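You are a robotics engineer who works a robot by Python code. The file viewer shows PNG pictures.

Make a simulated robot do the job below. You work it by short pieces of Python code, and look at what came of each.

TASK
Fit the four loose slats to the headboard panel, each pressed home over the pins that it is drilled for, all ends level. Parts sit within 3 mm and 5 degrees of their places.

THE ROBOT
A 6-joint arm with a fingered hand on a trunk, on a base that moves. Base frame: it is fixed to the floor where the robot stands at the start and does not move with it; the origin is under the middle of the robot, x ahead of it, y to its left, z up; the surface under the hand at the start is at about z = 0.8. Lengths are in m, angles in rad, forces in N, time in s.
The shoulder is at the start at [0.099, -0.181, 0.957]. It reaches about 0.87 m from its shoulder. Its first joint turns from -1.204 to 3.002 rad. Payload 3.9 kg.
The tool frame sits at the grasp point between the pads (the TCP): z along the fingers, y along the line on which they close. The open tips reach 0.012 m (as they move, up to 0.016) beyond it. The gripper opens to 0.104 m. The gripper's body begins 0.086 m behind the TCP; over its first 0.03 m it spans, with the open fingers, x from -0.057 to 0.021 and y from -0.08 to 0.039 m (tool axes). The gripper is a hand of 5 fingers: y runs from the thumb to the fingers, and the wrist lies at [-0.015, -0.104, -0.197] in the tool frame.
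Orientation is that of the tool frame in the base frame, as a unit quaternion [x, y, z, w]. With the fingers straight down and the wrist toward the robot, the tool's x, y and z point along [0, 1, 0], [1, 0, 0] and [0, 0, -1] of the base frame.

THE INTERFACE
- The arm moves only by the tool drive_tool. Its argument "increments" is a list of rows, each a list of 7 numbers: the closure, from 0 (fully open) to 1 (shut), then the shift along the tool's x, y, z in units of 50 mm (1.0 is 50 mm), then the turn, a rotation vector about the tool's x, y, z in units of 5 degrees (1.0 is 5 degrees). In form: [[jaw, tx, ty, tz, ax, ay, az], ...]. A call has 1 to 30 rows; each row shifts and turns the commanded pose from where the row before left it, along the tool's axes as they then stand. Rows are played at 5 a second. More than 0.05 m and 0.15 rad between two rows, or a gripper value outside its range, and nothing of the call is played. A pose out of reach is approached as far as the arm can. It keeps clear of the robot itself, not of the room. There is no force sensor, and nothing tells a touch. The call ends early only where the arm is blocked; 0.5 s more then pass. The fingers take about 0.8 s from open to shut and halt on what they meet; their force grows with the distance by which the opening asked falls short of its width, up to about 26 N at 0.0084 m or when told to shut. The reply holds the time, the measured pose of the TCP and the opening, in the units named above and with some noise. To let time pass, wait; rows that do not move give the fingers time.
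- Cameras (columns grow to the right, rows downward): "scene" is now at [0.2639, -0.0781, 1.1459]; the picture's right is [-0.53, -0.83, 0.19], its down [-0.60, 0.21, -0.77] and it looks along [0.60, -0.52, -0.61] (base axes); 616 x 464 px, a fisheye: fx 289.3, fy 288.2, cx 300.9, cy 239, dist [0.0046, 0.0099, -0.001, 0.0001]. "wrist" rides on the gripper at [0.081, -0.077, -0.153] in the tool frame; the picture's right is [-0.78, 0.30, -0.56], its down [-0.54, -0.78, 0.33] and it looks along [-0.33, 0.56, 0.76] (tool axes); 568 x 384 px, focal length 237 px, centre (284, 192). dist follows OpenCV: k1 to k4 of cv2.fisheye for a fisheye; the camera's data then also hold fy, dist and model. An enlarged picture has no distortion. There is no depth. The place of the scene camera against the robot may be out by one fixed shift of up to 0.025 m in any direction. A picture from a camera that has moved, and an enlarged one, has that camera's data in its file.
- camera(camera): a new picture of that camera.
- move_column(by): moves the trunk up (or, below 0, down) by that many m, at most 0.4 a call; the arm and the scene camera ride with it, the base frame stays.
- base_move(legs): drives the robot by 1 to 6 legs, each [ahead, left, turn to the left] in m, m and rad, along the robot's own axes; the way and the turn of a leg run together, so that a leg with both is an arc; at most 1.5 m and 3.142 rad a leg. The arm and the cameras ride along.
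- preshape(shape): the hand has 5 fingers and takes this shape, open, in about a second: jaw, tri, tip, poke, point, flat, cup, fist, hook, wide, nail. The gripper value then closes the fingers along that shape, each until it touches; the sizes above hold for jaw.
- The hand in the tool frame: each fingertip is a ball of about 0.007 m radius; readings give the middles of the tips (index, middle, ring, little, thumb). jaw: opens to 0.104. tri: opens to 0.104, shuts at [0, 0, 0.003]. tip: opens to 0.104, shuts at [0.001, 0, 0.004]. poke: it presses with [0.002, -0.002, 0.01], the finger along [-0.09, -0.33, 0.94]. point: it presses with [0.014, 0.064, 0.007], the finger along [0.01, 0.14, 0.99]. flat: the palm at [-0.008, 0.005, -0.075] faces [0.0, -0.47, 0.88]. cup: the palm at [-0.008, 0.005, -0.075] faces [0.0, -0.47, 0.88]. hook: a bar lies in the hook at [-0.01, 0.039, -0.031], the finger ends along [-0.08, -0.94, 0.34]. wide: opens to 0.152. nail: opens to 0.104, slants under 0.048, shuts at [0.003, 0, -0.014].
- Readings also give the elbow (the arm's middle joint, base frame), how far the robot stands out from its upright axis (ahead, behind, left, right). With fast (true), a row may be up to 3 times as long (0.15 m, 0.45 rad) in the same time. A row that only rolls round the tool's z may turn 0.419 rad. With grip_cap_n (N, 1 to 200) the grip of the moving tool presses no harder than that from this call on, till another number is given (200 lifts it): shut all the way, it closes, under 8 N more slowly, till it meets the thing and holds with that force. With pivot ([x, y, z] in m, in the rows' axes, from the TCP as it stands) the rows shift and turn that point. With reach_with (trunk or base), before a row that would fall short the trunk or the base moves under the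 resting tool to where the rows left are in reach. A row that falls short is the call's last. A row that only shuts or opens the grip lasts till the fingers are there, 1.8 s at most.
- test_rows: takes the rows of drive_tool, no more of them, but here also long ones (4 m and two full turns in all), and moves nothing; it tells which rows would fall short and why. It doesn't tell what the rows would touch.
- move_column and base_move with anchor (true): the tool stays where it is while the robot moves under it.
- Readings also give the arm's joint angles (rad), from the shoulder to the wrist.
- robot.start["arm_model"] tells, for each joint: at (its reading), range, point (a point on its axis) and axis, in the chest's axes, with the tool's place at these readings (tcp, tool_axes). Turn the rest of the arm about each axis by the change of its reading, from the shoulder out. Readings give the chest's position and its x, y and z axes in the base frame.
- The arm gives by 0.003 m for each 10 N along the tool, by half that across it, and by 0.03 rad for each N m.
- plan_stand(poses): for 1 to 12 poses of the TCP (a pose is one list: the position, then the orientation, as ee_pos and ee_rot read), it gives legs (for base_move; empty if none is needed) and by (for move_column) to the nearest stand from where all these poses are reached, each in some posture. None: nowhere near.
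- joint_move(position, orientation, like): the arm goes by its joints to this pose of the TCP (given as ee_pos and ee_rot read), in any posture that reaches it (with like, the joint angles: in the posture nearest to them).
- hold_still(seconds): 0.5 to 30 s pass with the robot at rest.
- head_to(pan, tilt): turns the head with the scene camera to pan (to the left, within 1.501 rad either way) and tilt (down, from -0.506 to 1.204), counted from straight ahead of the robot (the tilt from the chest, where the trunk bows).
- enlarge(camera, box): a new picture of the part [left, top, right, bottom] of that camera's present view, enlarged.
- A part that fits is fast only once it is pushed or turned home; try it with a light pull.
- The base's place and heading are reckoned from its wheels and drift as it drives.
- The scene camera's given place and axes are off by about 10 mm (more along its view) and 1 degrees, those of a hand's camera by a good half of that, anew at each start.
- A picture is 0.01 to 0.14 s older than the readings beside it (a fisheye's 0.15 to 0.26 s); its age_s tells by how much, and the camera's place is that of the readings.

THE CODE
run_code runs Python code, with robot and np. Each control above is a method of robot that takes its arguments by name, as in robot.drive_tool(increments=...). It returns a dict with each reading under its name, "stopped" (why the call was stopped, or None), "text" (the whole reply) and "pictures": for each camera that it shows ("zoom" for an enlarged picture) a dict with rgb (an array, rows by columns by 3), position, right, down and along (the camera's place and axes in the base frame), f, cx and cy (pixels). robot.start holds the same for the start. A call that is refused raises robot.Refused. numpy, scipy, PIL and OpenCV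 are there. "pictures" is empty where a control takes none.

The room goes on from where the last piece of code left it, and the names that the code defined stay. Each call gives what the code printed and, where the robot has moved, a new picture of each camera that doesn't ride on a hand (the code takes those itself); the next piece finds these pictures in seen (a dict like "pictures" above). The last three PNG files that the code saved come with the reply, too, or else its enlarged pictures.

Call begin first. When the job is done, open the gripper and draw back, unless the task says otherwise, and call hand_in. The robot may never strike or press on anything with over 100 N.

Request:
begin()

```text
The code runs in /workdir/runs/start0.
time: 0.0
ee_pos: [0.3129, -0.5823, 1.1035]
ee_rot: [0.707, 0.707, 0.0, -0.001]
opening: 0.1037
shape: jaw
fingertips: [[0.0067, 0.058, 0.0033], [-0.0107, 0.0585, 0.004], [-0.0282, 0.059, -0.0001], [-0.0434, 0.0572, -0.0183], [0.0001, -0.0595, 0.0021]]
joint angles: [1.152, 2.009, 0.0, 1.491, 1.995, -1.761, -0.075]
elbow: [0.0188, -0.4824, 1.0772]
trunk travel left (down, up): [-0.089, 0.368]
robot x, y, heading: [-0.0007, -0.0017, -0.003]
stands out: [0.389, 0.284, 0.284, 0.644]
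chest position: [0.0636, -0.004, 0.9683]
chest axes: [[0.9388, 0.0015, -0.3444], [0.0, 1.0, 0.0043], [0.3444, -0.0041, 0.9388]]
head pan, tilt: [-0.597, 0.375]
at 0 s; pictures: scene
```

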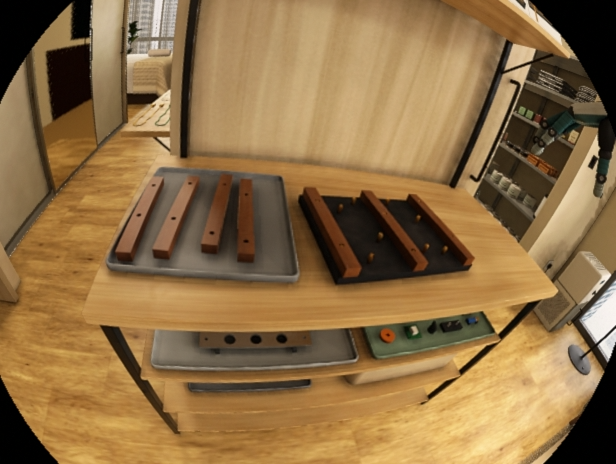

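```python
print({k:v for k,v in robot.start.items() if k not in ('pictures','text')})
print({k:(v if k!='rgb' else v.shape) for k,v in robot.start['pictures']['scene'].items()})
from PIL import Image
def save(p,name,scale=1):
    im=Image.fromarray(p['rgb'] if isinstance(p,dict) else p)
    if scale!=1: im=im.resize((int(im.width*scale),int(im.height*scale)),Image.BICUBIC)
    im.save(name)
r1=robot.enlarge(camera='scene',box=[95,150,305,300]); z1=r1['pictures']['zoom']
r2=robot.enlarge(camera='scene',box=[285,160,495,310]); z2=r2['pictures']['zoom']
print({k:(v if k!='rgb' else v.shape) for k,v in z1.items()})
r3=robot.camera(camera='wrist'); 
print(r3['text'])
save(z1,'a.png');save(z2,'b.png');save(r3['pictures']['wrist'],'c.png')
```

```text
{'stopped': None, 'time': 0.0, 'ee_pos': [0.3129, -0.5823, 1.1035], 'ee_rot': [0.707, 0.707, 0.0, -0.001], 'opening': 0.1037, 'shape': 'jaw', 'fingertips': [[0.0067, 0.058, 0.0033], [-0.0107, 0.0585, 0.004], [-0.0282, 0.059, -0.0001], [-0.0434, 0.0572, -0.0183], [0.0001, -0.0595, 0.0021]], 'joint angles': [1.152, 2.009, 0.0, 1.491, 1.995, -1.761, -0.075], 'elbow': [0.0188, -0.4824, 1.0772], 'trunk travel left (down, up)': [-0.089, 0.368], 'robot x, y, heading': [-0.0007, -0.0017, -0.003], 'stands out': [0.389, 0.284, 0.284, 0.644], 'chest position': [0.0636, -0.004, 0.9683], 'chest axes': [[0.9388, 0.0015, -0.3444], [0.0, 1.0, 0.0043], [0.3444, -0.0041, 0.9388]], 'head pan, tilt': [-0.597, 0.375], 'arm_model': {'at': [1.15262, 2.00975, 0.0, 1.49103, 1.99474, -1.76086, -0.07592], 'range': [[-1.15192, 2.96706], [-0.40143, 2.56563], [0.0, 0.0], [0.03491, 2.51327], [-2.86234, 2.86234], [-2.00713, 2.00713], [-3.00197, 3.00197]], 'point': [[0.0381, -0.1075, 0.0011], [0.038, -0.1772, 0.0014], [-0.0007, -0.2669, 0.0188], [-0.079, -0.4762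, 0.0868], [-0.0554, -0.5098, 0.1796], [0.0186, -0.5856, 0.3669], [0.0648, -0.5859, 0.337]], 'axis': [[-0.0015, -1.0, 0.0041], [-0.4047, -0.0031, -0.9144], [0.0, 0.0, 0.0], [-0.8271, 0.4277, 0.3646], [0.3724, -0.0689, 0.9255], [-0.0434, -0.9974, -0.0568], [0.84, -0.0057, -0.5425]], 'slides': [False, False, False, False, False, False, False], 'tcp': [0.1846, -0.572, 0.2176], 'tool_axes': [[0.0023, 1.0, -0.007], [0.9388, 0.0002, 0.3444], [0.3444, -0.0073, -0.9388]]}}
{'position': array([ 0.2639, -0.0781,  1.1459]), 'right': array([-0.527 , -0.8284,  0.1897]), 'down': array([-0.6047,  0.2087, -0.7686]), 'along': array([ 0.5971, -0.5198, -0.6109]), 'f': 289.3, 'cx': 300.9, 'cy': 239.0, 'fy': 288.2, 'dist': array([ 0.0046,  0.0099, -0.001 ,  0.0001]), 'model': 'fisheye', 'age_s': 0.226, 'rgb': (464, 616, 3)}
{'position': array([ 0.2639, -0.0781,  1.1459]), 'right': array([-0.527 , -0.8284,  0.1897]), 'down': array([-0.6047,  0.2087, -0.7686]), 'along': array([ 0.5971, -0.5198, -0.6109]), 'f': 679.8, 'cx': 605.8, 'cy': 351.1, 'age_s': 0.226, 'rgb': (616, 616, 3)}
taken
at 0 s; pictures: a.png, b.png, c.png
```

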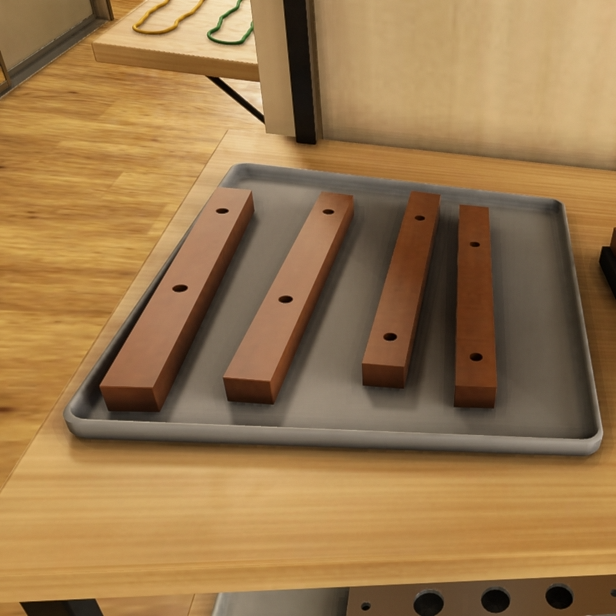

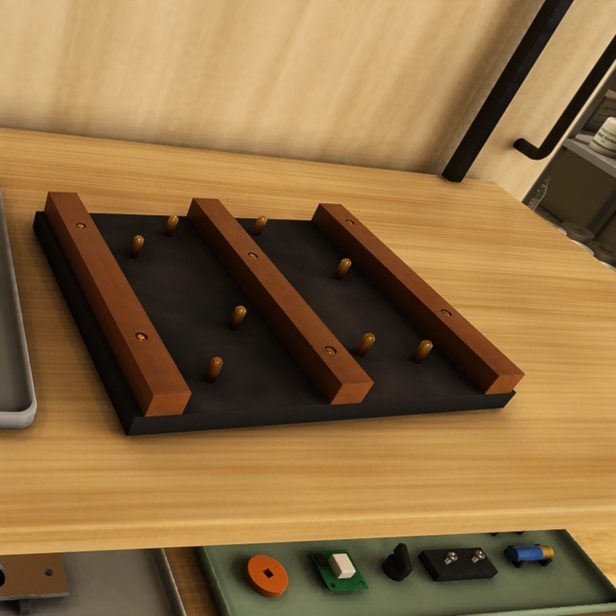

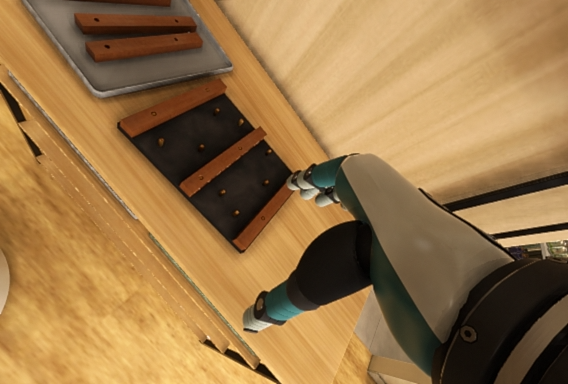

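```python
import cv2, time
from scipy.spatial.transform import Rotation as Rot
np.set_printoptions(precision=4,suppress=True,linewidth=160)
def ray(p,u,v):
    if p.get('model')=='fisheye':
        K=np.array([[p['f'],0,p['cx']],[0,p['fy'],p['cy']],[0,0,1]])
        x,y=cv2.fisheye.undistortPoints(np.array([[[u,v]]],float),K,np.array(p['dist'],float))[0,0]
    else:
        x=(u-p['cx'])/p['f'];y=(v-p['cy'])/p['f']
    d=x*np.array(p['right'])+y*np.array(p['down'])+np.array(p['along'])
    return d/np.linalg.norm(d)
def onz(p,u,v,z):
    d=ray(p,u,v);o=np.array(p['position']);return o+d*(z-o[2])/d[2]
def proj(p,X):
    X=np.array(X,float)-np.array(p['position'])
    c=np.stack([X@np.array(p['right']),X@np.array(p['down']),X@np.array(p['along'])],-1)
    if p.get('model')=='fisheye':
        K=np.array([[p['f'],0,p['cx']],[0,p['fy'],p['cy']],[0,0,1]])
        o,_=cv2.fisheye.projectPoints(c.reshape(-1,1,3),np.zeros(3),np.zeros(3),K,np.array(p['dist'],float))
        return o.reshape(c.shape[:-1]+(2,))
    return np.stack([p['cx']+p['f']*c[...,0]/c[...,2],p['cy']+p['f']*c[...,1]/c[...,2]],-1)
print('slat holes')
for a,b in [((222,211),(180,288)),((328,212),(286,299)),((420,218),(390,337)),((475,244),(476,357))]:
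    A=onz(z1,*a,0.83);B=onz(z1,*b,0.83);print(A,B,np.linalg.norm(A-B))
print('slat ends')
for a,b in [((238,190),(128,388)),((338,194),(248,379)),((426,194),(384,365)),((474,207),(476,387))]:
    A=onz(z1,*a,0.83);B=onz(z1,*b,0.83);print(A,B,np.linalg.norm(A-B))
print('pins')
for a,b in [((139,239),(217,359)),((174,218),(240,308)),((262,219),(369,335)),((346,261),(427,342))]:
    A=onz(z2,*a,0.835);B=onz(z2,*b,0.835);print(A,B,np.linalg.norm(A-B))
print('fixed')
for a,b in [((62,193),(172,393)),((205,199),(358,382)),((333,204),(511,375))]:
    A=onz(z2,*a,0.84);B=onz(z2,*b,0.84);print(A,B,np.linalg.norm(A-B))
s0=robot.start['pictures']['scene']
for uv in [(84,320),(557,293),(108,268),(298,280),(282,176),(157,168),(185,158),(453,187)]:
    print(uv,onz(s0,*uv,0.8))
```

```text
slat holes
[ 0.8393 -0.1318  0.83  ] [ 0.7357 -0.0878  0.83  ] 0.11250943993422134
[ 0.8207 -0.2113  0.83  ] [ 0.703  -0.1501  0.83  ] 0.132655557944199
[ 0.794  -0.2842  0.83  ] [ 0.6385 -0.204   0.83  ] 0.17491867136908806
[ 0.7403 -0.3142  0.83  ] [ 0.5985 -0.252   0.83  ] 0.15488051874174535
slat ends
[ 0.8736 -0.1501  0.83  ] [ 0.6396 -0.0484  0.83  ] 0.25509003620111503
[ 0.8512 -0.2284  0.83  ] [ 0.6255 -0.1101  0.83  ] 0.2548177695203536
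[ 0.8365 -0.3061  0.83  ] [ 0.6111 -0.1906  0.83  ] 0.2532334031566433
[ 0.8031 -0.341   0.83  ] [ 0.5697 -0.2392  0.83  ] 0.254650968190474
pins
[ 0.6353 -0.4917  0.835 ] [ 0.4858 -0.4457  0.835 ] 0.15644895366334388
[ 0.6556 -0.552   0.835 ] [ 0.526  -0.5113  0.835 ] 0.13588944292380076
[ 0.6289 -0.6484  0.835 ] [ 0.4598 -0.598   0.835 ] 0.17640363188497835
[ 0.5449 -0.6776  0.835 ] [ 0.434  -0.6443  0.835 ] 0.11578542842632314
fixed
[ 0.7156 -0.4605  0.84  ] [ 0.468  -0.3834  0.84  ] 0.2593265920312162
[ 0.6702 -0.6048  0.84  ] [ 0.4226 -0.5293  0.84  ] 0.25880588955087896
[ 0.6241 -0.754   0.84  ] [ 0.3761 -0.6714  0.84  ] 0.26131475462037246
(84, 320) [0.5504 0.0341 0.8   ]
(557, 293) [ 0.1417 -0.9636  0.8   ]
(108, 268) [ 0.6457 -0.0147  0.8   ]
(298, 280) [ 0.5107 -0.3085  0.8   ]
(282, 176) [ 0.8498 -0.4688  0.8   ]
(157, 168) [ 0.9864 -0.159   0.8   ]
(185, 158) [ 1.0261 -0.2462  0.8   ]
(453, 187) [ 0.6746 -1.1272  0.8   ]
at 0 s; pictures: none, as the robot has not moved
```

```python
am=robot.start['arm_model']
AT=np.array(am['at']);RNG=np.array(am['range']);PT=np.array(am['point']);AX=np.array(am['axis'])
T0=np.eye(4);T0[:3,:3]=np.array(am['tool_axes']).T;T0[:3,3]=am['tcp']
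u_,s_,vt_=np.linalg.svd(T0[:3,:3]);T0[:3,:3]=u_@vt_
def fk(q,full=False):
    T=np.eye(4);pts=[]
    for i in range(7):
        pts.append(T[:3,:3]@PT[i]+T[:3,3])
        if i==2: continue
        R=Rot.from_rotvec(AX[i]/np.linalg.norm(AX[i])*(q[i]-AT[i])).as_matrix()
        M=np.eye(4);M[:3,:3]=R;M[:3,3]=PT[i]-R@PT[i];T=T@M
    return (T@T0,np.array(pts)) if full else T@T0
def chestT(r):
    T=np.eye(4);T[:3,:3]=np.array(r['chest axes']).T;T[:3,3]=r['chest position'];return T
print(chestT(robot.start)@fk(robot.start['joint angles']))
def Ryaw(a):
    # fingers down, tool y along heading a
    y=np.array([np.cos(a),np.sin(a),0]);z=np.array([0,0,-1.]);x=np.cross(y,z)
    return np.stack([x,y,z],1)
def pose7(p,R): return list(map(float,p))+list(map(float,Rot.from_matrix(R).as_quat()))
th=np.radians(-20)
P={'s1':[0.757,-0.10,0.82],'s2':[0.738,-0.17,0.82],'s3':[0.724,-0.248,0.82],'s4':[0.686,-0.29,0.82],'p1':[0.577,-0.47,0.83],'p2':[0.562,-0.52,0.83],'p3':[0.531,-0.616,0.83],'p4':[0.515,-0.665,0.83]}
for k,p in P.items():
    for s in (1,-1):
        r=robot.plan_stand(poses=[pose7(p,Ryaw(th+s*np.pi/2))])
        print(k,s,r['text'].replace('\n',' | '))
for s in (1,-1):
    r=robot.plan_stand(poses=[pose7(p,Ryaw(th+s*np.pi/2)) for p in P.values()]);print(s,r['text'])
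```

```text
[[-0.0002  1.     -0.0007  0.3121]
 [ 1.      0.0002 -0.0017 -0.5765]
 [-0.0018 -0.0007 -1.      1.1062]
 [ 0.      0.      0.      1.    ]]
s1 1 legs: [[0.15, -0.15, 0.0]] | by: 0.0
s1 -1 legs: [[0.15, 0.225, 0.0], [0.0, 0.0, 0.262]] | by: 0.0
s2 1 legs: [[0.15, 0.075, 0.0]] | by: 0.0
s2 -1 legs: [[0.075, 0.0, 0.0], [0.0, 0.0, 0.524]] | by: 0.0
s3 1 legs: [[0.15, 0.0, 0.0]] | by: 0.0
s3 -1 legs: [[0.15, 0.075, 0.0], [0.0, 0.0, 0.262]] | by: 0.0
s4 1 legs: [[0.075, -0.075, 0.0]] | by: 0.0
s4 -1 legs: [[0.075, 0.075, 0.0], [0.0, 0.0, 0.262]] | by: 0.0
p1 1 legs: [[0.075, -0.075, 0.0]] | by: 0.0
p1 -1 legs: [[0.075, 0.0, 0.0]] | by: 0.0
p2 1 legs: [[0.075, -0.075, 0.0]] | by: 0.0
p2 -1 legs: [[0.075, 0.0, 0.0]] | by: 0.0
p3 1 legs: [[0.075, -0.15, 0.0]] | by: 0.0
p3 -1 legs: [[0.075, 0.0, 0.0]] | by: 0.0
p4 1 legs: [[0.075, -0.225, 0.0]] | by: 0.1
p4 -1 legs: [[0.075, -0.075, 0.0]] | by: 0.0
1 legs: [[0.15, -0.075, 0.0]]
by: 0.1
-1 legs: [[0.225, 0.075, 0.0], [0.0, 0.0, 0.262]]
by: 0.3
at 0 s; pictures: scene
```

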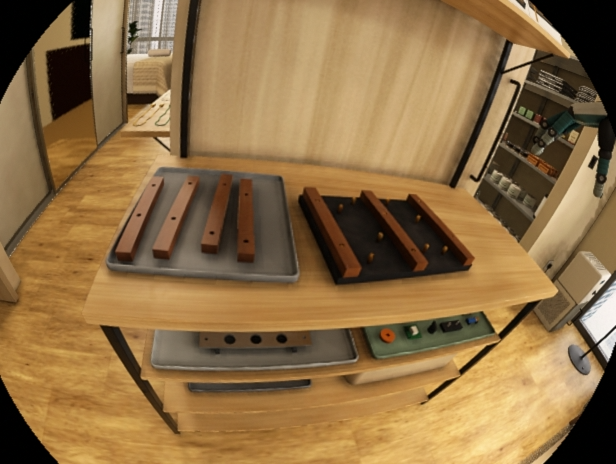

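```python
r=robot.head_to(pan=-0.45,tilt=-0.25)
print(r['text'])
su=r['pictures']['scene'] if 'scene' in r['pictures'] else robot.camera(camera='scene')['pictures']['scene']
print({k:v for k,v in su.items() if k!='rgb'})
```

```text
time: 1.4
ee_pos: [0.3131, -0.5823, 1.1034]
ee_rot: [0.707, 0.707, 0.0, -0.001]
opening: 0.1037
shape: jaw
fingertips: [[0.0067, 0.058, 0.0033], [-0.0107, 0.0585, 0.004], [-0.0282, 0.059, -0.0001], [-0.0434, 0.0572, -0.0183], [0.0001, -0.0595, 0.0021]]
joint angles: [1.15, 2.011, 0.0, 1.489, 1.997, -1.759, -0.077]
elbow: [0.0188, -0.4824, 1.0772]
trunk travel left (down, up): [-0.089, 0.368]
robot x, y, heading: [-0.0007, -0.0017, -0.003]
stands out: [0.389, 0.284, 0.284, 0.644]
chest position: [0.0636, -0.004, 0.9683]
chest axes: [[0.9388, 0.0015, -0.3443], [0.0, 1.0, 0.0043], [0.3443, -0.0041, 0.9388]]
head pan, tilt: [-0.45, -0.248]
{'position': array([ 0.2919, -0.0575,  1.2216]), 'right': array([-0.4089, -0.9008,  0.1461]), 'down': array([-0.1259, -0.1029, -0.9867]), 'along': array([ 0.9039, -0.4218, -0.0713]), 'f': 289.3, 'cx': 300.9, 'cy': 239.0, 'fy': 288.2, 'dist': array([ 0.0046,  0.0099, -0.001 ,  0.0001]), 'model': 'fisheye', 'age_s': 0.22}
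at 1 s; pictures: scene
```

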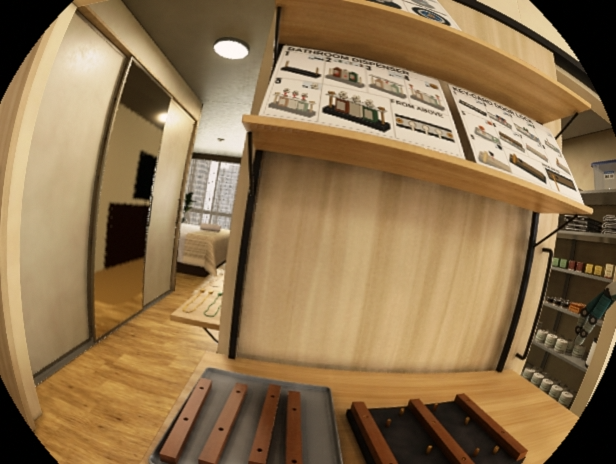

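```python
save(robot.enlarge(camera='scene',box=[240,0,600,220])['pictures']['zoom'],'a.png')
# shelf height
for uv in [(256,152),(535,212)]:
    d=ray(su,*uv);o=su['position'];n=np.array([.925,-.38,0]);t=(1.04-o@n)/(d@n);print(o+t*d)
r=robot.head_to(pan=-0.5,tilt=0.5)
r=robot.move_column(by=0.12);print(r['text'])
CH={0.0:chestT(robot.start),0.12:chestT(r)}
```

```text
[ 1.0276 -0.2355  1.3781]
[ 0.673  -1.0985  1.376 ]
time: 5.0
ee_pos: [0.313, -0.5814, 1.2232]
ee_rot: [0.706, 0.708, 0.001, -0.003]
opening: 0.1037
shape: jaw
fingertips: [[0.0067, 0.058, 0.0033], [-0.0107, 0.0585, 0.004], [-0.0282, 0.059, -0.0001], [-0.0434, 0.0572, -0.0183], [0.0001, -0.0595, 0.0021]]
joint angles: [0.831, 2.005, 0.0, 1.492, 2.004, -1.628, -0.072]
elbow: [-0.0082, -0.4813, 1.2243]
trunk travel left (down, up): [-0.209, 0.248]
robot x, y, heading: [-0.0007, -0.0017, -0.003]
stands out: [0.389, 0.284, 0.284, 0.645]
chest position: [0.0155, -0.0059, 1.1]
chest axes: [[0.9866, 0.0008, -0.1634], [-0.0001, 1.0, 0.0044], [0.1634, -0.0043, 0.9865]]
head pan, tilt: [-0.497, 0.499]
at 5 s; pictures: scene, a.png
```

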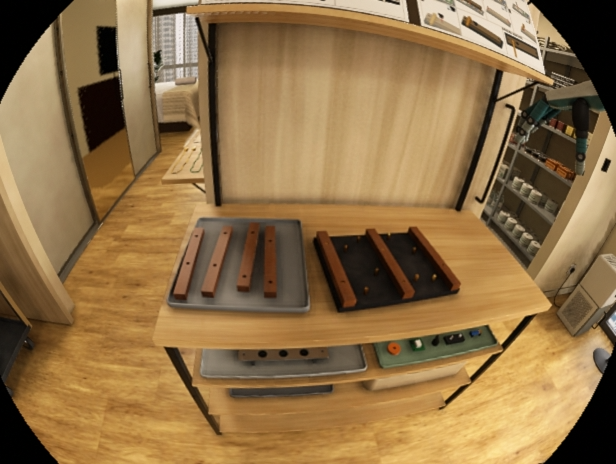

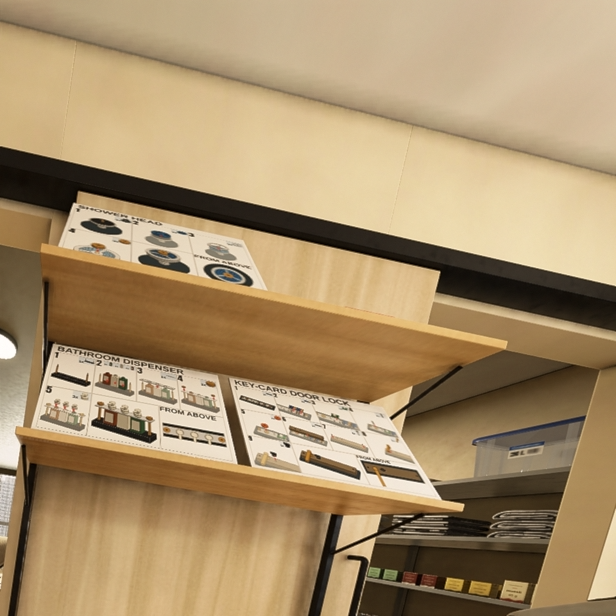

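```python
from scipy.optimize import least_squares
IDX=[0,1,3,4,5,6]
def ik(Tc,T,q0,bounded=False):
    Tl=np.linalg.inv(Tc)@T
    q=np.array(q0,float)
    for it in range(40):
        F,pts=fk(q,True)
        e=np.r_[Tl[:3,3]-F[:3,3],0.3*Rot.from_matrix(Tl[:3,:3]@F[:3,:3].T).as_rotvec()]
        if np.linalg.norm(e)<1e-5: break
        J=jac(q)
        J[3:]*=0.3
        dq=J.T@np.linalg.solve(J@J.T+1e-5*np.eye(6),e)
        m=np.abs(dq).max()
        if m>0.4: dq*=0.4/m
        q[IDX]+=dq
    return q,np.linalg.norm(e)
def jac(q):
    R=np.eye(3);t=np.zeros(3);axs=[];ps=[]
    for i in IDX:
        a=AX[i]/np.linalg.norm(AX[i])
        axs.append(R@a);ps.append(R@PT[i]+t)
        Ri=Rot.from_rotvec(a*(q[i]-AT[i])).as_matrix()
        t=R@(PT[i]-Ri@PT[i])+t;R=R@Ri
    p=R@T0[:3,3]+t
    return np.array([np.r_[np.cross(a,p-c),a] for a,c in zip(axs,ps)]).T
def margin(q): return min(np.min(q[IDX]-RNG[IDX,0]),np.min(RNG[IDX,1]-q[IDX]))
def mk(p,R):
    T=np.eye(4);T[:3,:3]=R;T[:3,3]=p;return T
def baseT(x,y,h): return mk([x,y,0],Rot.from_rotvec([0,0,h]).as_matrix())
qnow=np.array(r['joint angles'])
Tc=baseT(0.15,-0.08,-0.1)@CH[0.12]
for k in ['s1','s4','p1','p4']:
    print(k)
    q0,e=ik(Tc,mk(np.array(P[k])+[0,0,0.05],Ryaw(th)),qnow)
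    for sg in (1,-1):
        q=q0.copy()
        for a in range(0,121,30):
            q,e=ik(Tc,mk(np.array(P[k])+[0,0,0.05],Ryaw(th+sg*np.radians(a))),q)
            el=Tc@np.r_[fk(q,True)[1][3],1]
            print('  ',sg*a,q[IDX].round(2),round(e,4),round(margin(q),2),el[:3].round(2))
```

```text
s1
   0 [ 0.85 -0.76  1.34 -0.91 -1.48  0.38] 0.0 -0.35 [ 0.38 -0.06  0.93]
   30 [ 0.86 -0.67  1.48 -0.51 -1.56 -0.17] 0.0 -0.27 [ 0.39 -0.08  0.92]
   60 [ 0.94 -0.52  1.48 -0.06 -1.74 -0.55] 0.0 -0.12 [ 0.42 -0.13  0.91]
   90 [ 1.07 -0.39  1.31  0.33 -1.9  -0.88] 0.0 0.01 [ 0.46 -0.17  0.93]
   120 [ 1.27 -0.32  0.95  0.56 -2.   -1.29] 0.0 0.0 [ 0.49 -0.19  0.98]
   0 [ 0.85 -0.76  1.34 -0.91 -1.48  0.38] 0.0 -0.35 [ 0.38 -0.06  0.93]
   -30 [ 0.96 -0.74  1.07 -1.11 -1.64  0.99] 0.0 -0.34 [ 0.4  -0.06  0.94]
   -60 [ 1.2  -0.68  0.68 -1.   -1.9   1.63] 0.0 -0.28 [ 0.44 -0.09  0.99]
   -90 [ 1.64 -0.6  -0.01 -0.46 -1.99  2.4 ] 0.0405 -0.2 [ 0.48 -0.11  1.1 ]
   -120 [ 1.68 -0.52 -0.01 -0.1  -2.16  2.98] 0.0796 -0.15 [ 0.49 -0.13  1.11]
s4
   0 [-0.53  3.08  2.1   0.52 -0.34  2.79] 0.0 -0.51 [ 0.42 -0.31  1.33]
   30 [-0.57  2.81  1.91 -0.25 -0.11  2.84] 0.0357 -0.24 [ 0.4  -0.4   1.31]
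   60 [-0.57  2.71  2.04  1.    0.11  1.05] 0.0836 -0.14 [ 0.39 -0.43  1.3 ]
   90 [-0.7   2.8   1.71  0.71  0.68  0.97] 0.0 -0.23 [ 0.43 -0.4   1.27]
   120 [-0.84  2.86  1.38  0.46  1.12  0.8 ] 0.0 -0.3 [ 0.46 -0.39  1.24]
   0 [-0.53  3.08  2.1   0.52 -0.34  2.79] 0.0 -0.51 [ 0.42 -0.31  1.33]
   -30 [-0.53  3.48  2.09  1.51 -0.29  2.62] 0.0 -0.92 [ 0.42 -0.18  1.32]
   -60 [-0.64  3.69  1.76  2.68 -0.64  2.09] 0.0 -1.12 [ 0.42 -0.12  1.27]
   -90 [-0.77  3.61  1.45  2.85 -1.09  2.34] 0.0 -1.04 [ 0.45 -0.15  1.25]
   -120 [-0.92  3.49  1.14  2.99 -1.47  2.67] 0.0 -0.93 [ 0.48 -0.18  1.21]
p1
   0 [-0.17  1.82  2.36  0.79 -0.97  1.45] 0.0 0.15 [ 0.21 -0.59  1.16]
   30 [ 0.14  1.41  2.28  1.16 -1.07  0.47] 0.0134 0.24 [ 0.18 -0.6   1.04]
   60 [-0.19  2.15  2.01  2.47 -0.45 -0.77] 0.0 0.39 [ 0.25 -0.55  1.25]
   90 [-0.46  2.44  1.61  3.25 -0.9  -1.82] 0.0 -0.39 [ 0.33 -0.5   1.28]
   120 [-0.65  2.61  1.39  3.31 -1.26 -2.26] 0.0 -0.45 [ 0.39 -0.46  1.27]
   0 [-0.17  1.82  2.36  0.79 -0.97  1.45] 0.0 0.15 [ 0.21 -0.59  1.16]
   -30 [-0.33  2.28  2.38  0.88 -1.01  2.24] 0.0 0.14 [ 0.29 -0.53  1.27]
   -60 [-0.42  2.75  2.29  1.38 -0.88  2.67] 0.0 -0.18 [ 0.36 -0.41  1.33]
   -90 [-0.53  3.04  2.07  2.1  -0.86  2.65] 0.0 -0.48 [ 0.41 -0.32  1.33]
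   -120 [-0.64  3.07  1.77  2.56 -1.11  2.71] 0.0 -0.5 [ 0.44 -0.32  1.3 ]
p4
   0 [ 0.13  1.58  2.14  1.32 -1.07  0.68] 0.1893 0.38 [ 0.18 -0.6   1.1 ]
   30 [ 0.19  1.41  1.92  1.43 -1.01  0.03] 0.131 0.59 [ 0.18 -0.6   1.04]
   60 [ 0.39  1.41  1.56  1.81 -1.32 -0.78] 0.037 0.68 [ 0.19 -0.6   1.05]
   90 [ 0.75  1.16  1.25  1.71 -1.96 -1.36] 0.0 0.05 [ 0.25 -0.58  1.  ]
   120 [ 1.08  0.91  1.01  1.28 -2.41 -1.89] 0.0 -0.4 [ 0.34 -0.54  0.99]
   0 [ 0.13  1.58  2.14  1.32 -1.07  0.68] 0.1893 0.38 [ 0.18 -0.6   1.1 ]
   -30 [-0.07  1.67  2.18  1.1  -1.23  1.46] 0.134 0.33 [ 0.19 -0.6   1.12]
   -60 [-0.08  1.67  2.08  0.98 -1.51  1.92] 0.0197 0.43 [ 0.19 -0.6   1.12]
   -90 [-0.32  2.08  1.95  1.36 -1.4   2.44] 0.0 0.48 [ 0.26 -0.56  1.22]
   -120 [-0.53  2.38  1.69  1.9  -1.34  2.66] 0.0 0.18 [ 0.34 -0.51  1.26]
at 5 s; pictures: none, as the robot has not moved
```

```python
t0=time.time()
def chest_at(h):
    # interpolate/extrapolate chest pose by trunk height
    a=CH[0.0];b=CH[0.12];s=h/0.12
    p=a[:3,3]+(b[:3,3]-a[:3,3])*s
    ang=max(0,0.3515+(0.1641-0.3515)*s)
    if s>1.87: p[0]=a[0,3]+(b[0,3]-a[0,3])*1.87
    return mk(p,Rot.from_rotvec([0,ang,0]).as_matrix())
seedA=np.array([1.0,0.2,0,1.5,0.3,-1.5,0.0]);seedB=np.array([-0.2,2.1,0,2.0,1.5,-0.8,0.5])
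def quality(Tc,T,seed):
    q,e=ik(Tc,T,seed)
    if e>1e-3: return -9,q,0
    J=jac(q);J[3:]*=0.3
    return margin(q),q,np.linalg.svd(J)[1][-1]
for h in (0.12,):
  Tc=chest_at(h)
  for yaw in (90,0,-90):
    print('h',h,'yaw',yaw,' cols y=0.1..-0.5')
    for x in (0.4,0.45,0.5,0.55,0.6):
        row=[]
        for y in np.arange(0.1,-0.51,-0.1):
            m,q,s=quality(Tc,mk([x,y,0.85],Ryaw(np.radians(yaw))),seedA+np.array([0,0,0,0,0,0,-np.radians(yaw)*0.8]))
            row.append('%5.2f/%.2f'%(m,s) if m>-9 else '    --    ')
        print(x,' '.join(row))
print(time.time()-t0)
```

```text
h 0.12 yaw 90  cols y=0.1..-0.5
0.4 -0.63/0.07 -0.45/0.06 -0.41/0.05  0.04/0.07  0.34/0.06  0.37/0.04  0.11/0.05
0.45 -0.43/0.08 -0.37/0.07 -0.36/0.07 -0.11/0.09  0.06/0.08  0.05/0.07 -0.11/0.06
0.5 -0.27/0.10 -0.26/0.09 -0.28/0.09 -0.17/0.10 -0.08/0.10 -0.10/0.08 -0.18/0.04
0.55 -0.15/0.11 -0.13/0.12 -0.19/0.12 -0.16/0.11 -0.13/0.09 -0.14/0.06     --    
0.6 -0.06/0.09  0.01/0.11 -0.07/0.11 -0.09/0.09 -0.09/0.07     --         --    
h 0.12 yaw 0  cols y=0.1..-0.5
0.4     --         --     -0.63/0.05 -0.07/0.05     --         --         --    
0.45     --     -1.01/0.03 -0.40/0.07 -0.01/0.07  0.12/0.04     --         --    
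0.5 -0.88/0.05 -0.62/0.07 -0.23/0.09  0.07/0.08  0.17/0.06  0.43/0.04  0.66/0.01
0.55 -0.60/0.09 -0.41/0.10 -0.11/0.11  0.16/0.10  0.21/0.09  0.43/0.08  0.62/0.07
0.6 -0.42/0.10 -0.26/0.12 -0.01/0.13  0.26/0.12  0.28/0.12  0.41/0.10  0.55/0.09
h 0.12 yaw -90  cols y=0.1..-0.5
0.4 -0.94/0.03 -0.92/0.02 -0.58/0.06 -0.17/0.09 -0.18/0.11 -0.31/0.07 -0.18/0.03
0.45 -0.65/0.06 -0.58/0.08 -0.37/0.09 -0.07/0.12 -0.15/0.13 -0.21/0.10 -0.13/0.07
0.5 -0.49/0.06 -0.41/0.09 -0.24/0.11 -0.04/0.13 -0.10/0.15 -0.11/0.13 -0.02/0.10
0.55 -0.38/0.04 -0.30/0.08 -0.14/0.11 -0.03/0.13 -0.04/0.14 -0.01/0.13  0.10/0.11
0.6     --     -0.20/0.06 -0.07/0.09  0.01/0.11  0.04/0.12  0.11/0.11  0.25/0.09
0.4416775703430176
at 5 s; pictures: none, as the robot has not moved
```

```python
for h in (0.22,0.30,0.36):
  Tc=chest_at(h)
  for yaw in (90,0,-90):
    print('h',h,'yaw',yaw,' cols y=0.1..-0.5')
    for x in (0.35,0.4,0.45,0.5,0.55,0.6):
        row=[]
        for y in np.arange(0.1,-0.51,-0.1):
            m,q,s=quality(Tc,mk([x,y,0.85],Ryaw(np.radians(yaw))),seedA+np.array([-0.5,0,0,0,0,0,-np.radians(yaw)*0.8]))
            j=np.argmin(np.minimum(q[IDX]-RNG[IDX,0],RNG[IDX,1]-q[IDX]))
            row.append('%5.2f/%.2f j%d'%(m,s,IDX[j]+1) if m>-9 else '     --      ')
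        print('%.2f'%x,' '.join(row))
```

```text
h 0.22 yaw 90  cols y=0.1..-0.5
0.35 -0.53/0.08 j2 -0.21/0.08 j2 -0.20/0.07 j6  0.09/0.08 j6  0.38/0.07 j6  0.43/0.06 j6  0.23/0.06 j6
0.40 -0.37/0.10 j2 -0.10/0.09 j6 -0.14/0.09 j6  0.02/0.10 j6  0.17/0.09 j6  0.19/0.08 j6  0.06/0.06 j6
0.45 -0.24/0.11 j2 -0.02/0.11 j6 -0.07/0.11 j6 -0.01/0.11 j6  0.07/0.10 j6  0.07/0.08 j6  0.03/0.03 j6
0.50 -0.13/0.11 j2  0.07/0.12 j2  0.01/0.13 j6  0.02/0.11 j6  0.04/0.09 j6  0.05/0.05 j6      --      
0.55 -0.04/0.08 j2  0.13/0.10 j2  0.12/0.10 j6  0.09/0.09 j6  0.10/0.06 j6      --            --      
0.60      --        0.18/0.05 j2  0.29/0.05 j6  0.26/0.04 j6      --            --            --      
h 0.22 yaw 0  cols y=0.1..-0.5
0.35      --       -1.38/0.01 j2 -0.50/0.07 j2  0.12/0.07 j4  0.11/0.04 j4      --            --      
0.40      --       -0.77/0.06 j2 -0.32/0.08 j2  0.21/0.08 j2  0.26/0.07 j4  0.39/0.03 j4      --      
0.45 -0.72/0.07 j2 -0.52/0.09 j2 -0.18/0.10 j2  0.25/0.10 j2  0.43/0.09 j4  0.54/0.07 j4  0.77/0.06 j4
0.50 -0.52/0.10 j2 -0.35/0.11 j2 -0.08/0.12 j2  0.28/0.12 j2  0.52/0.11 j6  0.69/0.10 j6  0.85/0.09 j6
0.55 -0.37/0.10 j2 -0.22/0.13 j2  0.01/0.13 j2  0.30/0.14 j2  0.57/0.13 j6  0.68/0.12 j6  0.80/0.09 j6
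0.60 -0.26/0.09 j2 -0.12/0.12 j2  0.07/0.14 j2  0.32/0.14 j2  0.57/0.14 j2  0.73/0.11 j6  0.84/0.07 j6
h 0.22 yaw -90  cols y=0.1..-0.5
0.35 -0.74/0.05 j2 -0.70/0.06 j2 -0.48/0.08 j2 -0.15/0.11 j2  0.07/0.12 j6 -0.02/0.09 j6  0.10/0.06 j6
0.40 -0.57/0.07 j2 -0.50/0.08 j2 -0.33/0.10 j2 -0.05/0.13 j2  0.08/0.14 j6  0.04/0.12 j6  0.13/0.09 j6
0.45 -0.44/0.06 j2 -0.37/0.09 j2 -0.21/0.11 j2  0.02/0.13 j2  0.11/0.16 j6  0.11/0.13 j6  0.21/0.11 j6
0.50 -0.34/0.02 j2 -0.26/0.08 j2 -0.12/0.11 j2  0.07/0.13 j2  0.16/0.14 j6  0.20/0.13 j6  0.31/0.11 j6
0.55      --       -0.18/0.05 j2 -0.05/0.09 j2  0.12/0.11 j2  0.23/0.11 j6  0.30/0.11 j6  0.44/0.08 j6
0.60      --            --        0.01/0.04 j2  0.16/0.07 j2  0.33/0.08 j2  0.45/0.07 j6  0.35/0.03 j4
h 0.3 yaw 90  cols y=0.1..-0.5
0.35 -0.37/0.10 j2 -0.10/0.10 j2  0.04/0.10 j6  0.18/0.10 j6  0.34/0.10 j6  0.37/0.08 j6  0.24/0.06 j6
0.40 -0.25/0.11 j2 -0.01/0.12 j2  0.08/0.12 j6  0.15/0.12 j6  0.23/0.10 j6  0.24/0.08 j6  0.17/0.04 j6
0.45 -0.15/0.11 j2  0.05/0.13 j2  0.14/0.14 j6  0.16/0.12 j6  0.19/0.10 j6  0.19/0.06 j6      --      
0.50 -0.07/0.09 j2  0.11/0.11 j2  0.23/0.11 j6  0.20/0.10 j6  0.21/0.07 j6      --            --      
0.55  0.01/0.04 j2  0.16/0.07 j2  0.34/0.07 j2  0.31/0.06 j6  0.26/0.00 j4      --            --      
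0.60      --            --            --            --            --            --            --      
h 0.3 yaw 0  cols y=0.1..-0.5
0.35 -0.94/0.04 j2 -0.69/0.07 j2 -0.28/0.10 j2  0.21/0.10 j2  0.34/0.09 j4  0.48/0.06 j4  0.48/0.02 j1
0.40 -0.67/0.07 j2 -0.49/0.10 j2 -0.17/0.11 j2  0.25/0.11 j2  0.48/0.10 j4  0.59/0.09 j4  0.81/0.07 j4
0.45 -0.50/0.09 j2 -0.35/0.11 j2 -0.08/0.12 j2  0.27/0.12 j2  0.63/0.12 j4  0.75/0.11 j4  0.97/0.09 j4
0.50 -0.37/0.09 j2 -0.23/0.11 j2 -0.00/0.13 j2  0.29/0.13 j2  0.61/0.13 j2  0.88/0.13 j2  1.00/0.09 j6
0.55 -0.27/0.09 j2 -0.14/0.11 j2  0.06/0.13 j2  0.31/0.14 j2  0.57/0.14 j2  0.80/0.12 j2  0.96/0.08 j2
0.60 -0.18/0.06 j2 -0.06/0.09 j2  0.11/0.12 j2  0.32/0.13 j2  0.55/0.12 j2  0.74/0.09 j2  0.57/0.03 j4
h 0.3 yaw -90  cols y=0.1..-0.5
0.35 -0.55/0.07 j2 -0.49/0.09 j2 -0.32/0.11 j2 -0.06/0.13 j2  0.26/0.14 j2  0.24/0.12 j6  0.33/0.10 j6
0.40 -0.44/0.06 j2 -0.37/0.09 j2 -0.22/0.12 j2  0.01/0.14 j2  0.28/0.15 j6  0.28/0.14 j6  0.37/0.12 j6
0.45 -0.35/0.03 j2 -0.27/0.08 j2 -0.14/0.11 j2  0.06/0.13 j2  0.30/0.14 j2  0.33/0.13 j6  0.44/0.11 j6
0.50      --       -0.19/0.06 j2 -0.07/0.09 j2  0.11/0.11 j2  0.31/0.12 j2  0.41/0.11 j6  0.54/0.09 j6
0.55      --            --       -0.01/0.06 j2  0.15/0.08 j2  0.32/0.09 j2  0.51/0.08 j2  0.57/0.05 j4
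0.60      --            --            --        0.18/0.03 j2  0.34/0.04 j2  0.18/0.02 j4      --      
h 0.36 yaw 90  cols y=0.1..-0.5
0.35 -0.25/0.12 j2 -0.02/0.12 j2  0.22/0.12 j6  0.28/0.12 j6  0.37/0.11 j6  0.38/0.08 j6  0.29/0.04 j6
0.40 -0.16/0.12 j2  0.04/0.13 j2  0.26/0.14 j6  0.28/0.13 j6  0.32/0.10 j6  0.31/0.07 j6      --      
0.45 -0.09/0.10 j2  0.10/0.12 j2  0.32/0.12 j6  0.30/0.11 j6  0.31/0.08 j6  0.34/0.03 j6      --      
0.50 -0.02/0.06 j2  0.14/0.08 j2  0.33/0.09 j2  0.37/0.08 j6  0.39/0.04 j6      --            --      
0.55      --        0.19/0.01 j2  0.35/0.03 j2      --            --            --            --      
0.60      --            --            --            --            --            --            --      
h 0.36 yaw 0  cols y=0.1..-0.5
0.35 -0.59/0.05 j2 -0.44/0.08 j2 -0.14/0.11 j2  0.25/0.12 j2  0.54/0.12 j4  0.66/0.11 j4  0.76/0.07 j1
0.40 -0.47/0.07 j2 -0.33/0.09 j2 -0.07/0.11 j2  0.27/0.13 j2  0.64/0.12 j2  0.78/0.11 j4  1.00/0.08 j4
0.45 -0.36/0.07 j2 -0.23/0.09 j2 -0.00/0.12 j2  0.29/0.13 j2  0.60/0.13 j2  0.88/0.12 j2  1.07/0.09 j2
0.50 -0.27/0.07 j2 -0.14/0.09 j2  0.05/0.11 j2  0.31/0.13 j2  0.57/0.13 j2  0.81/0.11 j2  0.98/0.08 j2
0.55 -0.18/0.06 j2 -0.07/0.09 j2  0.10/0.11 j2  0.32/0.13 j2  0.55/0.13 j2  0.75/0.10 j2  0.72/0.05 j4
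0.60      --       -0.01/0.07 j2  0.14/0.09 j2  0.33/0.10 j2  0.53/0.10 j2  0.70/0.06 j2      --      
h 0.36 yaw -90  cols y=0.1..-0.5
0.35 -0.42/0.06 j2 -0.36/0.09 j2 -0.21/0.12 j2  0.01/0.14 j2  0.28/0.14 j2  0.43/0.14 j6  0.52/0.12 j6
0.40 -0.35/0.03 j2 -0.27/0.08 j2 -0.14/0.11 j2  0.06/0.13 j2  0.29/0.14 j2  0.46/0.13 j6  0.57/0.12 j6
0.45      --       -0.20/0.06 j2 -0.08/0.10 j2  0.10/0.12 j2  0.31/0.12 j2  0.52/0.12 j6  0.64/0.10 j6
0.50      --            --       -0.02/0.07 j2  0.14/0.09 j2  0.32/0.10 j2  0.51/0.09 j2  0.68/0.07 j2
0.55      --            --            --        0.17/0.05 j2  0.33/0.06 j2  0.48/0.05 j4      --      
0.60      --            --            --            --            --            --            --
at 5 s; pictures: none, as the robot has not moved
```

```python
for h in (0.22,0.28):
  Tc=chest_at(h)
  for phi in (10,22,35):
    print('h',h,'phi',phi,'cols lateral (table frame) 0.2..-0.3')
    for yaw in (90,0,-90):
        row=[]
        for lat in np.arange(0.2,-0.31,-0.1):
            p=Rot.from_rotvec([0,0,-np.radians(phi)]).apply([0.56,lat,0.83])
            m,q,s=quality(Tc,mk(p,Ryaw(np.radians(yaw-phi))),seedA+np.array([-0.5,0,0,0,0,0,-np.radians(yaw-phi)*0.8]))
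            j=np.argmin(np.minimum(q[IDX]-RNG[IDX,0],RNG[IDX,1]-q[IDX]))
            row.append('%5.2f/%.2f j%d'%(m,s,IDX[j]+1) if m>-9 else '     --      ')
        print('%4d'%yaw,' '.join(row))
def tri(obs):
    A=np.zeros((3,3));b=np.zeros(3)
    for p,uv in obs:
        d=ray(p,*uv);M=np.eye(3)-np.outer(d,d);A+=M;b+=M@np.array(p['position'])
    return np.linalg.solve(A,b)
s1=seen['scene']
print('leg foot L',onz(s1,219,434,0),onz(s0,178,433,0),' R',onz(s1,445,408,0),onz(s0,427,402,0))
print('table corners',onz(s1,153,340,0.8),onz(s1,552,308,0.8))
print('shelf',tri([(s0,(141,377)),(s1,(192,385))]),tri([(s0,(499,339)),(s1,(501,348))]))
```

```text
h 0.22 phi 10 cols lateral (table frame) 0.2..-0.3
  90 -0.01/0.05 j2  0.13/0.09 j2  0.23/0.11 j6  0.18/0.11 j6  0.18/0.09 j6  0.18/0.07 j6
   0 -0.28/0.09 j2 -0.19/0.12 j2 -0.02/0.13 j2  0.23/0.13 j2  0.55/0.13 j2  0.69/0.11 j6
 -90      --            --       -0.03/0.07 j2  0.12/0.10 j2  0.14/0.12 j6  0.17/0.12 j6
h 0.22 phi 22 cols lateral (table frame) 0.2..-0.3
  90  0.18/0.09 j2  0.31/0.12 j6  0.26/0.12 j6  0.32/0.11 j6  0.41/0.08 j6  0.43/0.06 j6
   0 -0.12/0.11 j2 -0.01/0.13 j2  0.20/0.13 j2  0.52/0.12 j2  0.55/0.09 j4  0.59/0.04 j4
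 -90      --        0.03/0.05 j2  0.03/0.10 j6 -0.00/0.12 j6 -0.02/0.13 j6  0.01/0.11 j6
h 0.22 phi 35 cols lateral (table frame) 0.2..-0.3
  90  0.41/0.12 j6  0.37/0.13 j6  0.50/0.10 j6  0.73/0.06 j4  0.60/0.02 j5      --      
   0  0.08/0.13 j2  0.24/0.14 j2  0.48/0.12 j6  0.44/0.07 j4      --            --      
 -90      --       -0.06/0.09 j6 -0.13/0.12 j6 -0.18/0.13 j6 -0.18/0.09 j6 -0.03/0.05 j6
h 0.28 phi 10 cols lateral (table frame) 0.2..-0.3
  90      --        0.16/0.07 j2  0.33/0.09 j2  0.33/0.09 j6  0.31/0.08 j6  0.31/0.05 j6
   0 -0.21/0.07 j2 -0.13/0.10 j2  0.02/0.12 j2  0.25/0.13 j2  0.53/0.14 j2  0.82/0.13 j2
 -90      --            --        0.00/0.03 j2  0.14/0.08 j2  0.29/0.10 j6  0.33/0.11 j6
h 0.28 phi 22 cols lateral (table frame) 0.2..-0.3
  90  0.20/0.07 j2  0.36/0.10 j2  0.40/0.11 j6  0.42/0.10 j6  0.46/0.09 j6  0.45/0.06 j6
   0 -0.07/0.09 j2  0.04/0.12 j2  0.23/0.13 j2  0.50/0.13 j2  0.72/0.12 j4  0.75/0.09 j4
 -90      --            --        0.17/0.08 j2  0.15/0.11 j6  0.15/0.12 j6  0.19/0.11 j6
h 0.28 phi 35 cols lateral (table frame) 0.2..-0.3
  90  0.42/0.11 j2  0.51/0.12 j6  0.58/0.11 j6  0.76/0.08 j6  0.94/0.06 j6  0.77/0.04 j5
   0  0.11/0.12 j2  0.26/0.13 j2  0.50/0.13 j2  0.61/0.11 j4  0.59/0.06 j4      --      
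 -90      --        0.12/0.07 j6  0.03/0.11 j6 -0.01/0.13 j6 -0.00/0.11 j6  0.10/0.08 j6
leg foot L [0.5677 0.0131 0.    ] [0.5687 0.0102 0.    ]  R [ 0.158 -0.97  -0.   ] [ 0.162  -0.9778  0.    ]
table corners [0.5571 0.0327 0.8   ] [ 0.138  -0.9566  0.8   ]
shelf [0.5731 0.0044 0.5294] [ 0.1815 -0.9097  0.575 ]
at 5 s; pictures: none, as the robot has not moved
```

```python
r=robot.move_column(by=0.16);print(r['text'])
CH[0.28]=chestT(r)
Tc=chestT(r)
T=mk([0.42,-0.33,1.03],Ryaw(np.radians(40)))
m,q,s=quality(Tc,T,seedA+np.array([-0.5,0,0,0,0,0,-0.5]));print(m,q,s,Tc@np.r_[fk(q,True)[1][3],1])
r=robot.joint_move(position=list(T[:3,3]),orientation=list(Rot.from_matrix(T[:3,:3]).as_quat()),like=list(map(float,q)))
print(r['text'])
save(robot.camera(camera='wrist')['pictures']['wrist'],'a.png',1.5)
```

```text
time: 7.5
ee_pos: [0.3116, -0.5821, 1.3827]
ee_rot: [0.706, 0.708, 0.002, 0.001]
opening: 0.1037
shape: jaw
fingertips: [[0.0067, 0.058, 0.0033], [-0.0107, 0.0585, 0.004], [-0.0282, 0.059, -0.0001], [-0.0434, 0.0572, -0.0183], [0.0001, -0.0595, 0.0021]]
joint angles: [0.525, 2.068, 0.0, 1.456, 2.079, -1.478, -0.105]
elbow: [-0.0306, -0.4714, 1.4201]
trunk travel left (down, up): [-0.369, 0.088]
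robot x, y, heading: [-0.0007, -0.0017, -0.003]
stands out: [0.388, 0.284, 0.284, 0.645]
chest position: [-0.023, -0.0063, 1.2645]
chest axes: [[0.9997, 0.0001, -0.0225], [0.0, 1.0, 0.0046], [0.0225, -0.0046, 0.9997]]
head pan, tilt: [-0.497, 0.499]
0.3379193200349162 [ 0.1021  1.2549  0.      2.1754  1.4246 -1.1743 -0.1146] 0.026921108384821774 [ 0.0526 -0.498   1.164   1.    ]
time: 10.7
ee_pos: [0.4205, -0.3299, 1.0298]
ee_rot: [0.423, 0.906, 0.0, -0.002]
opening: 0.1038
shape: jaw
fingertips: [[0.0067, 0.058, 0.0033], [-0.0107, 0.0585, 0.004], [-0.0282, 0.059, -0.0001], [-0.0434, 0.0572, -0.0183], [0.0001, -0.0595, 0.0021]]
joint angles: [0.099, 1.264, 0.0, 2.182, 1.424, -1.171, -0.105]
elbow: [0.0585, -0.4939, 1.1666]
trunk travel left (down, up): [-0.369, 0.088]
robot x, y, heading: [-0.0007, -0.0017, -0.003]
stands out: [0.502, 0.284, 0.284, 0.578]
chest position: [-0.0239, -0.0048, 1.265]
chest axes: [[0.9998, 0.0001, -0.022], [0.0, 1.0, 0.0038], [0.022, -0.0038, 0.9997]]
head pan, tilt: [-0.497, 0.499]
at 11 s; pictures: scene, a.png
```

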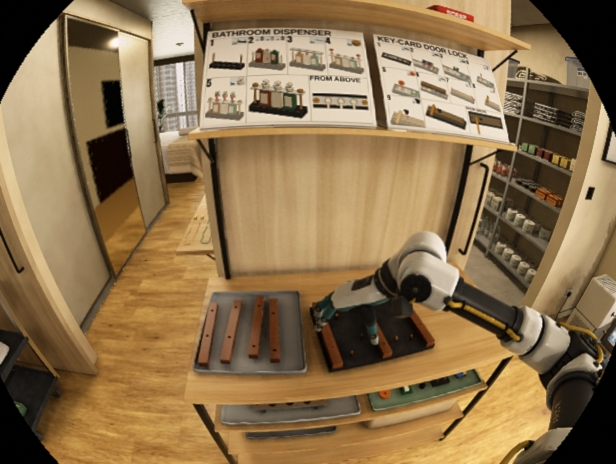

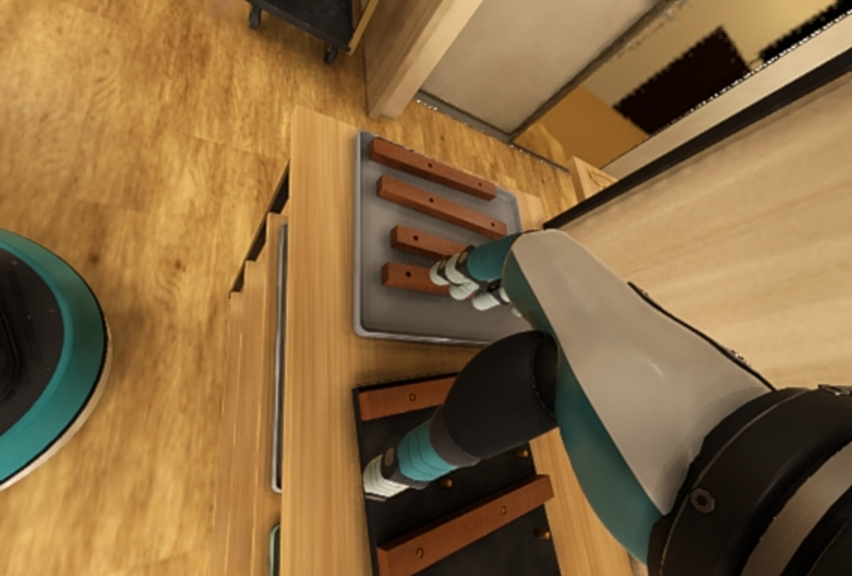

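```python
r=robot.base_move(legs=[[0.108,-0.152,0.0]]);print(r['text'])
r=robot.head_to(pan=-0.55,tilt=0.95)
LAST=r
w=robot.camera(camera='wrist');print(w.keys());pw=w['pictures']['wrist'];print({k:v for k,v in pw.items() if k!='rgb'})
print(r['ee_pos'],r['ee_rot'])
save(pw,'a.png',1.5)
```

```text
time: 12.8
ee_pos: [0.5318, -0.4802, 1.0298]
ee_rot: [0.42, 0.907, 0.0, -0.002]
opening: 0.1038
shape: jaw
fingertips: [[0.0067, 0.058, 0.0033], [-0.0107, 0.0585, 0.004], [-0.0282, 0.059, -0.0001], [-0.0434, 0.0572, -0.0183], [0.0001, -0.0595, 0.0021]]
joint angles: [0.099, 1.265, 0.0, 2.182, 1.426, -1.171, -0.105]
elbow: [0.1658, -0.6464, 1.1708]
trunk travel left (down, up): [-0.369, 0.088]
robot x, y, heading: [0.1096, -0.1528, 0.005]
stands out: [0.502, 0.303, 0.284, 0.579]
chest position: [0.0863, -0.1565, 1.2661]
chest axes: [[0.9997, 0.0058, -0.0227], [-0.0057, 1.0, 0.0048], [0.0227, -0.0046, 0.9997]]
head pan, tilt: [-0.497, 0.499]
dict_keys(['stopped', 'text', 'taken', 'pictures'])
{'position': array([ 0.4197, -0.4653,  1.1825]), 'right': array([ 0.7302, -0.4014,  0.553 ]), 'down': array([-0.248 , -0.9098, -0.333 ]), 'along': array([ 0.6367,  0.106 , -0.7637]), 'f': 236.6, 'cx': 284.0, 'cy': 192.0, 'age_s': 0.045}
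[0.5324, -0.4782, 1.0296] [0.42, 0.907, 0.0, -0.001]
at 14 s; pictures: scene, a.png
```

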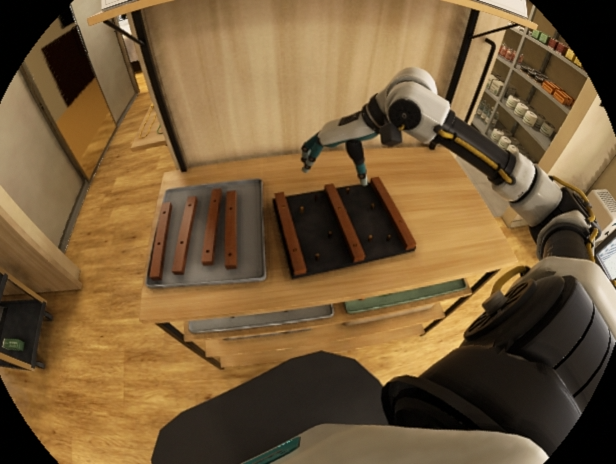

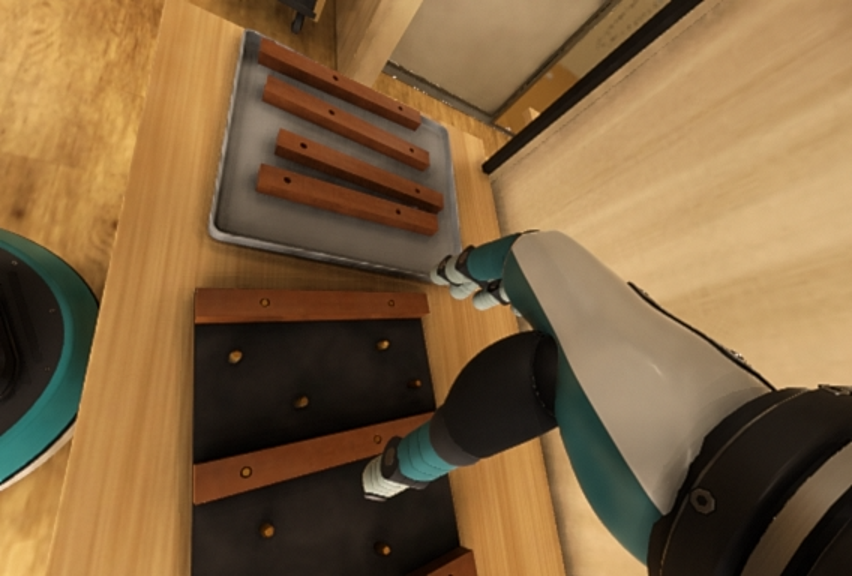

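```python
def TT(r): return mk(r['ee_pos'],Rot.from_quat(r['ee_rot']).as_matrix())
JAW=0.0
def rows_between(A,B,jaw,step=0.025,astep=0.1,n=None):
    dp=B[:3,3]-A[:3,3];rv=Rot.from_matrix(A[:3,:3].T@B[:3,:3]).as_rotvec()
    if n is None: n=max(1,int(np.ceil(max(np.linalg.norm(dp)/step,np.linalg.norm(rv)/astep)-1e-9)))
    rows=[];R=A[:3,:3].copy()
    for i in range(n):
        rows.append([float(jaw)]+list(map(float,R.T@dp/n/0.05))+list(map(float,rv/n/np.radians(5))))
        R=R@Rot.from_rotvec(rv/n).as_matrix()
    return rows
def check_path(A,B,r,n=10):
    Tc=chestT(r);q=np.array(r['joint angles']);out=[]
    dp=B[:3,3]-A[:3,3];rv=Rot.from_matrix(A[:3,:3].T@B[:3,:3]).as_rotvec()
    for i in range(1,n+1):
        m,q,s=quality(Tc,mk(A[:3,3]+dp*i/n,A[:3,:3]@Rot.from_rotvec(rv*i/n).as_matrix()),q);out.append((m,s))
    out=np.array(out);return out[:,0].min(),out[:,1].min(),q
def brief(r):
    T=TT(r);y=T[:3,1]
    print('t',r['time'],'pos',r['ee_pos'],'yaw %.2f'%np.degrees(np.arctan2(y[1],y[0])),'z-axis',T[:3,2].round(3),'open',r['opening'],'q',r['joint angles'],'stopped',r['stopped'])
def drive(rows,**kw):
    global LAST
    for i in range(0,len(rows),30):
        LAST=robot.drive_tool(increments=rows[i:i+30],**kw)
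        if LAST['stopped']: print('STOPPED',LAST['stopped']);break
    return LAST
def goto(p,R=None,jaw=None,step=0.025,astep=0.1,A=None,chk=True,quiet=False,**kw):
    global JAW
    if jaw is not None: JAW=jaw
    if A is None: A=TT(LAST)
    B=mk(p,A[:3,:3] if R is None else R)
    if chk:
        m,s,q=check_path(A,B,LAST)
        if m<0.02 or s<0.02: raise Exception('path margin %.3f sing %.3f'%(m,s))
    r=drive(rows_between(A,B,JAW,step,astep),**kw)
    if not quiet: brief(r)
    return r
def zoom(cam,uv,half):
    W,H=(568,384) if cam=='wrist' else (616,464)
    l=int(round(min(max(uv[0]-half,0),W-2*half)));t=int(round(min(max(uv[1]-half,0),H-2*half)))
    return robot.enlarge(camera=cam,box=[l,t,l+2*half,t+2*half])['pictures']['zoom']
t0=time.time()
za=zoom('wrist',(168,220),45);zb=zoom('wrist',(178,335),45)
print(time.time()-t0,{k:(v if k!='rgb' else v.shape) for k,v in za.items()})
save(za,'a.png');save(zb,'b.png')
```

```text
1.5112175941467285 {'position': array([ 0.4197, -0.4653,  1.1825]), 'right': array([ 0.7302, -0.4014,  0.553 ]), 'down': array([-0.248 , -0.9098, -0.333 ]), 'along': array([ 0.6367,  0.106 , -0.7637]), 'f': 1009.7, 'cx': 778.9, 'cy': 72.5, 'age_s': 0.045, 'rgb': (384, 568, 3)}
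at 14 s; pictures: a.png, b.png
```

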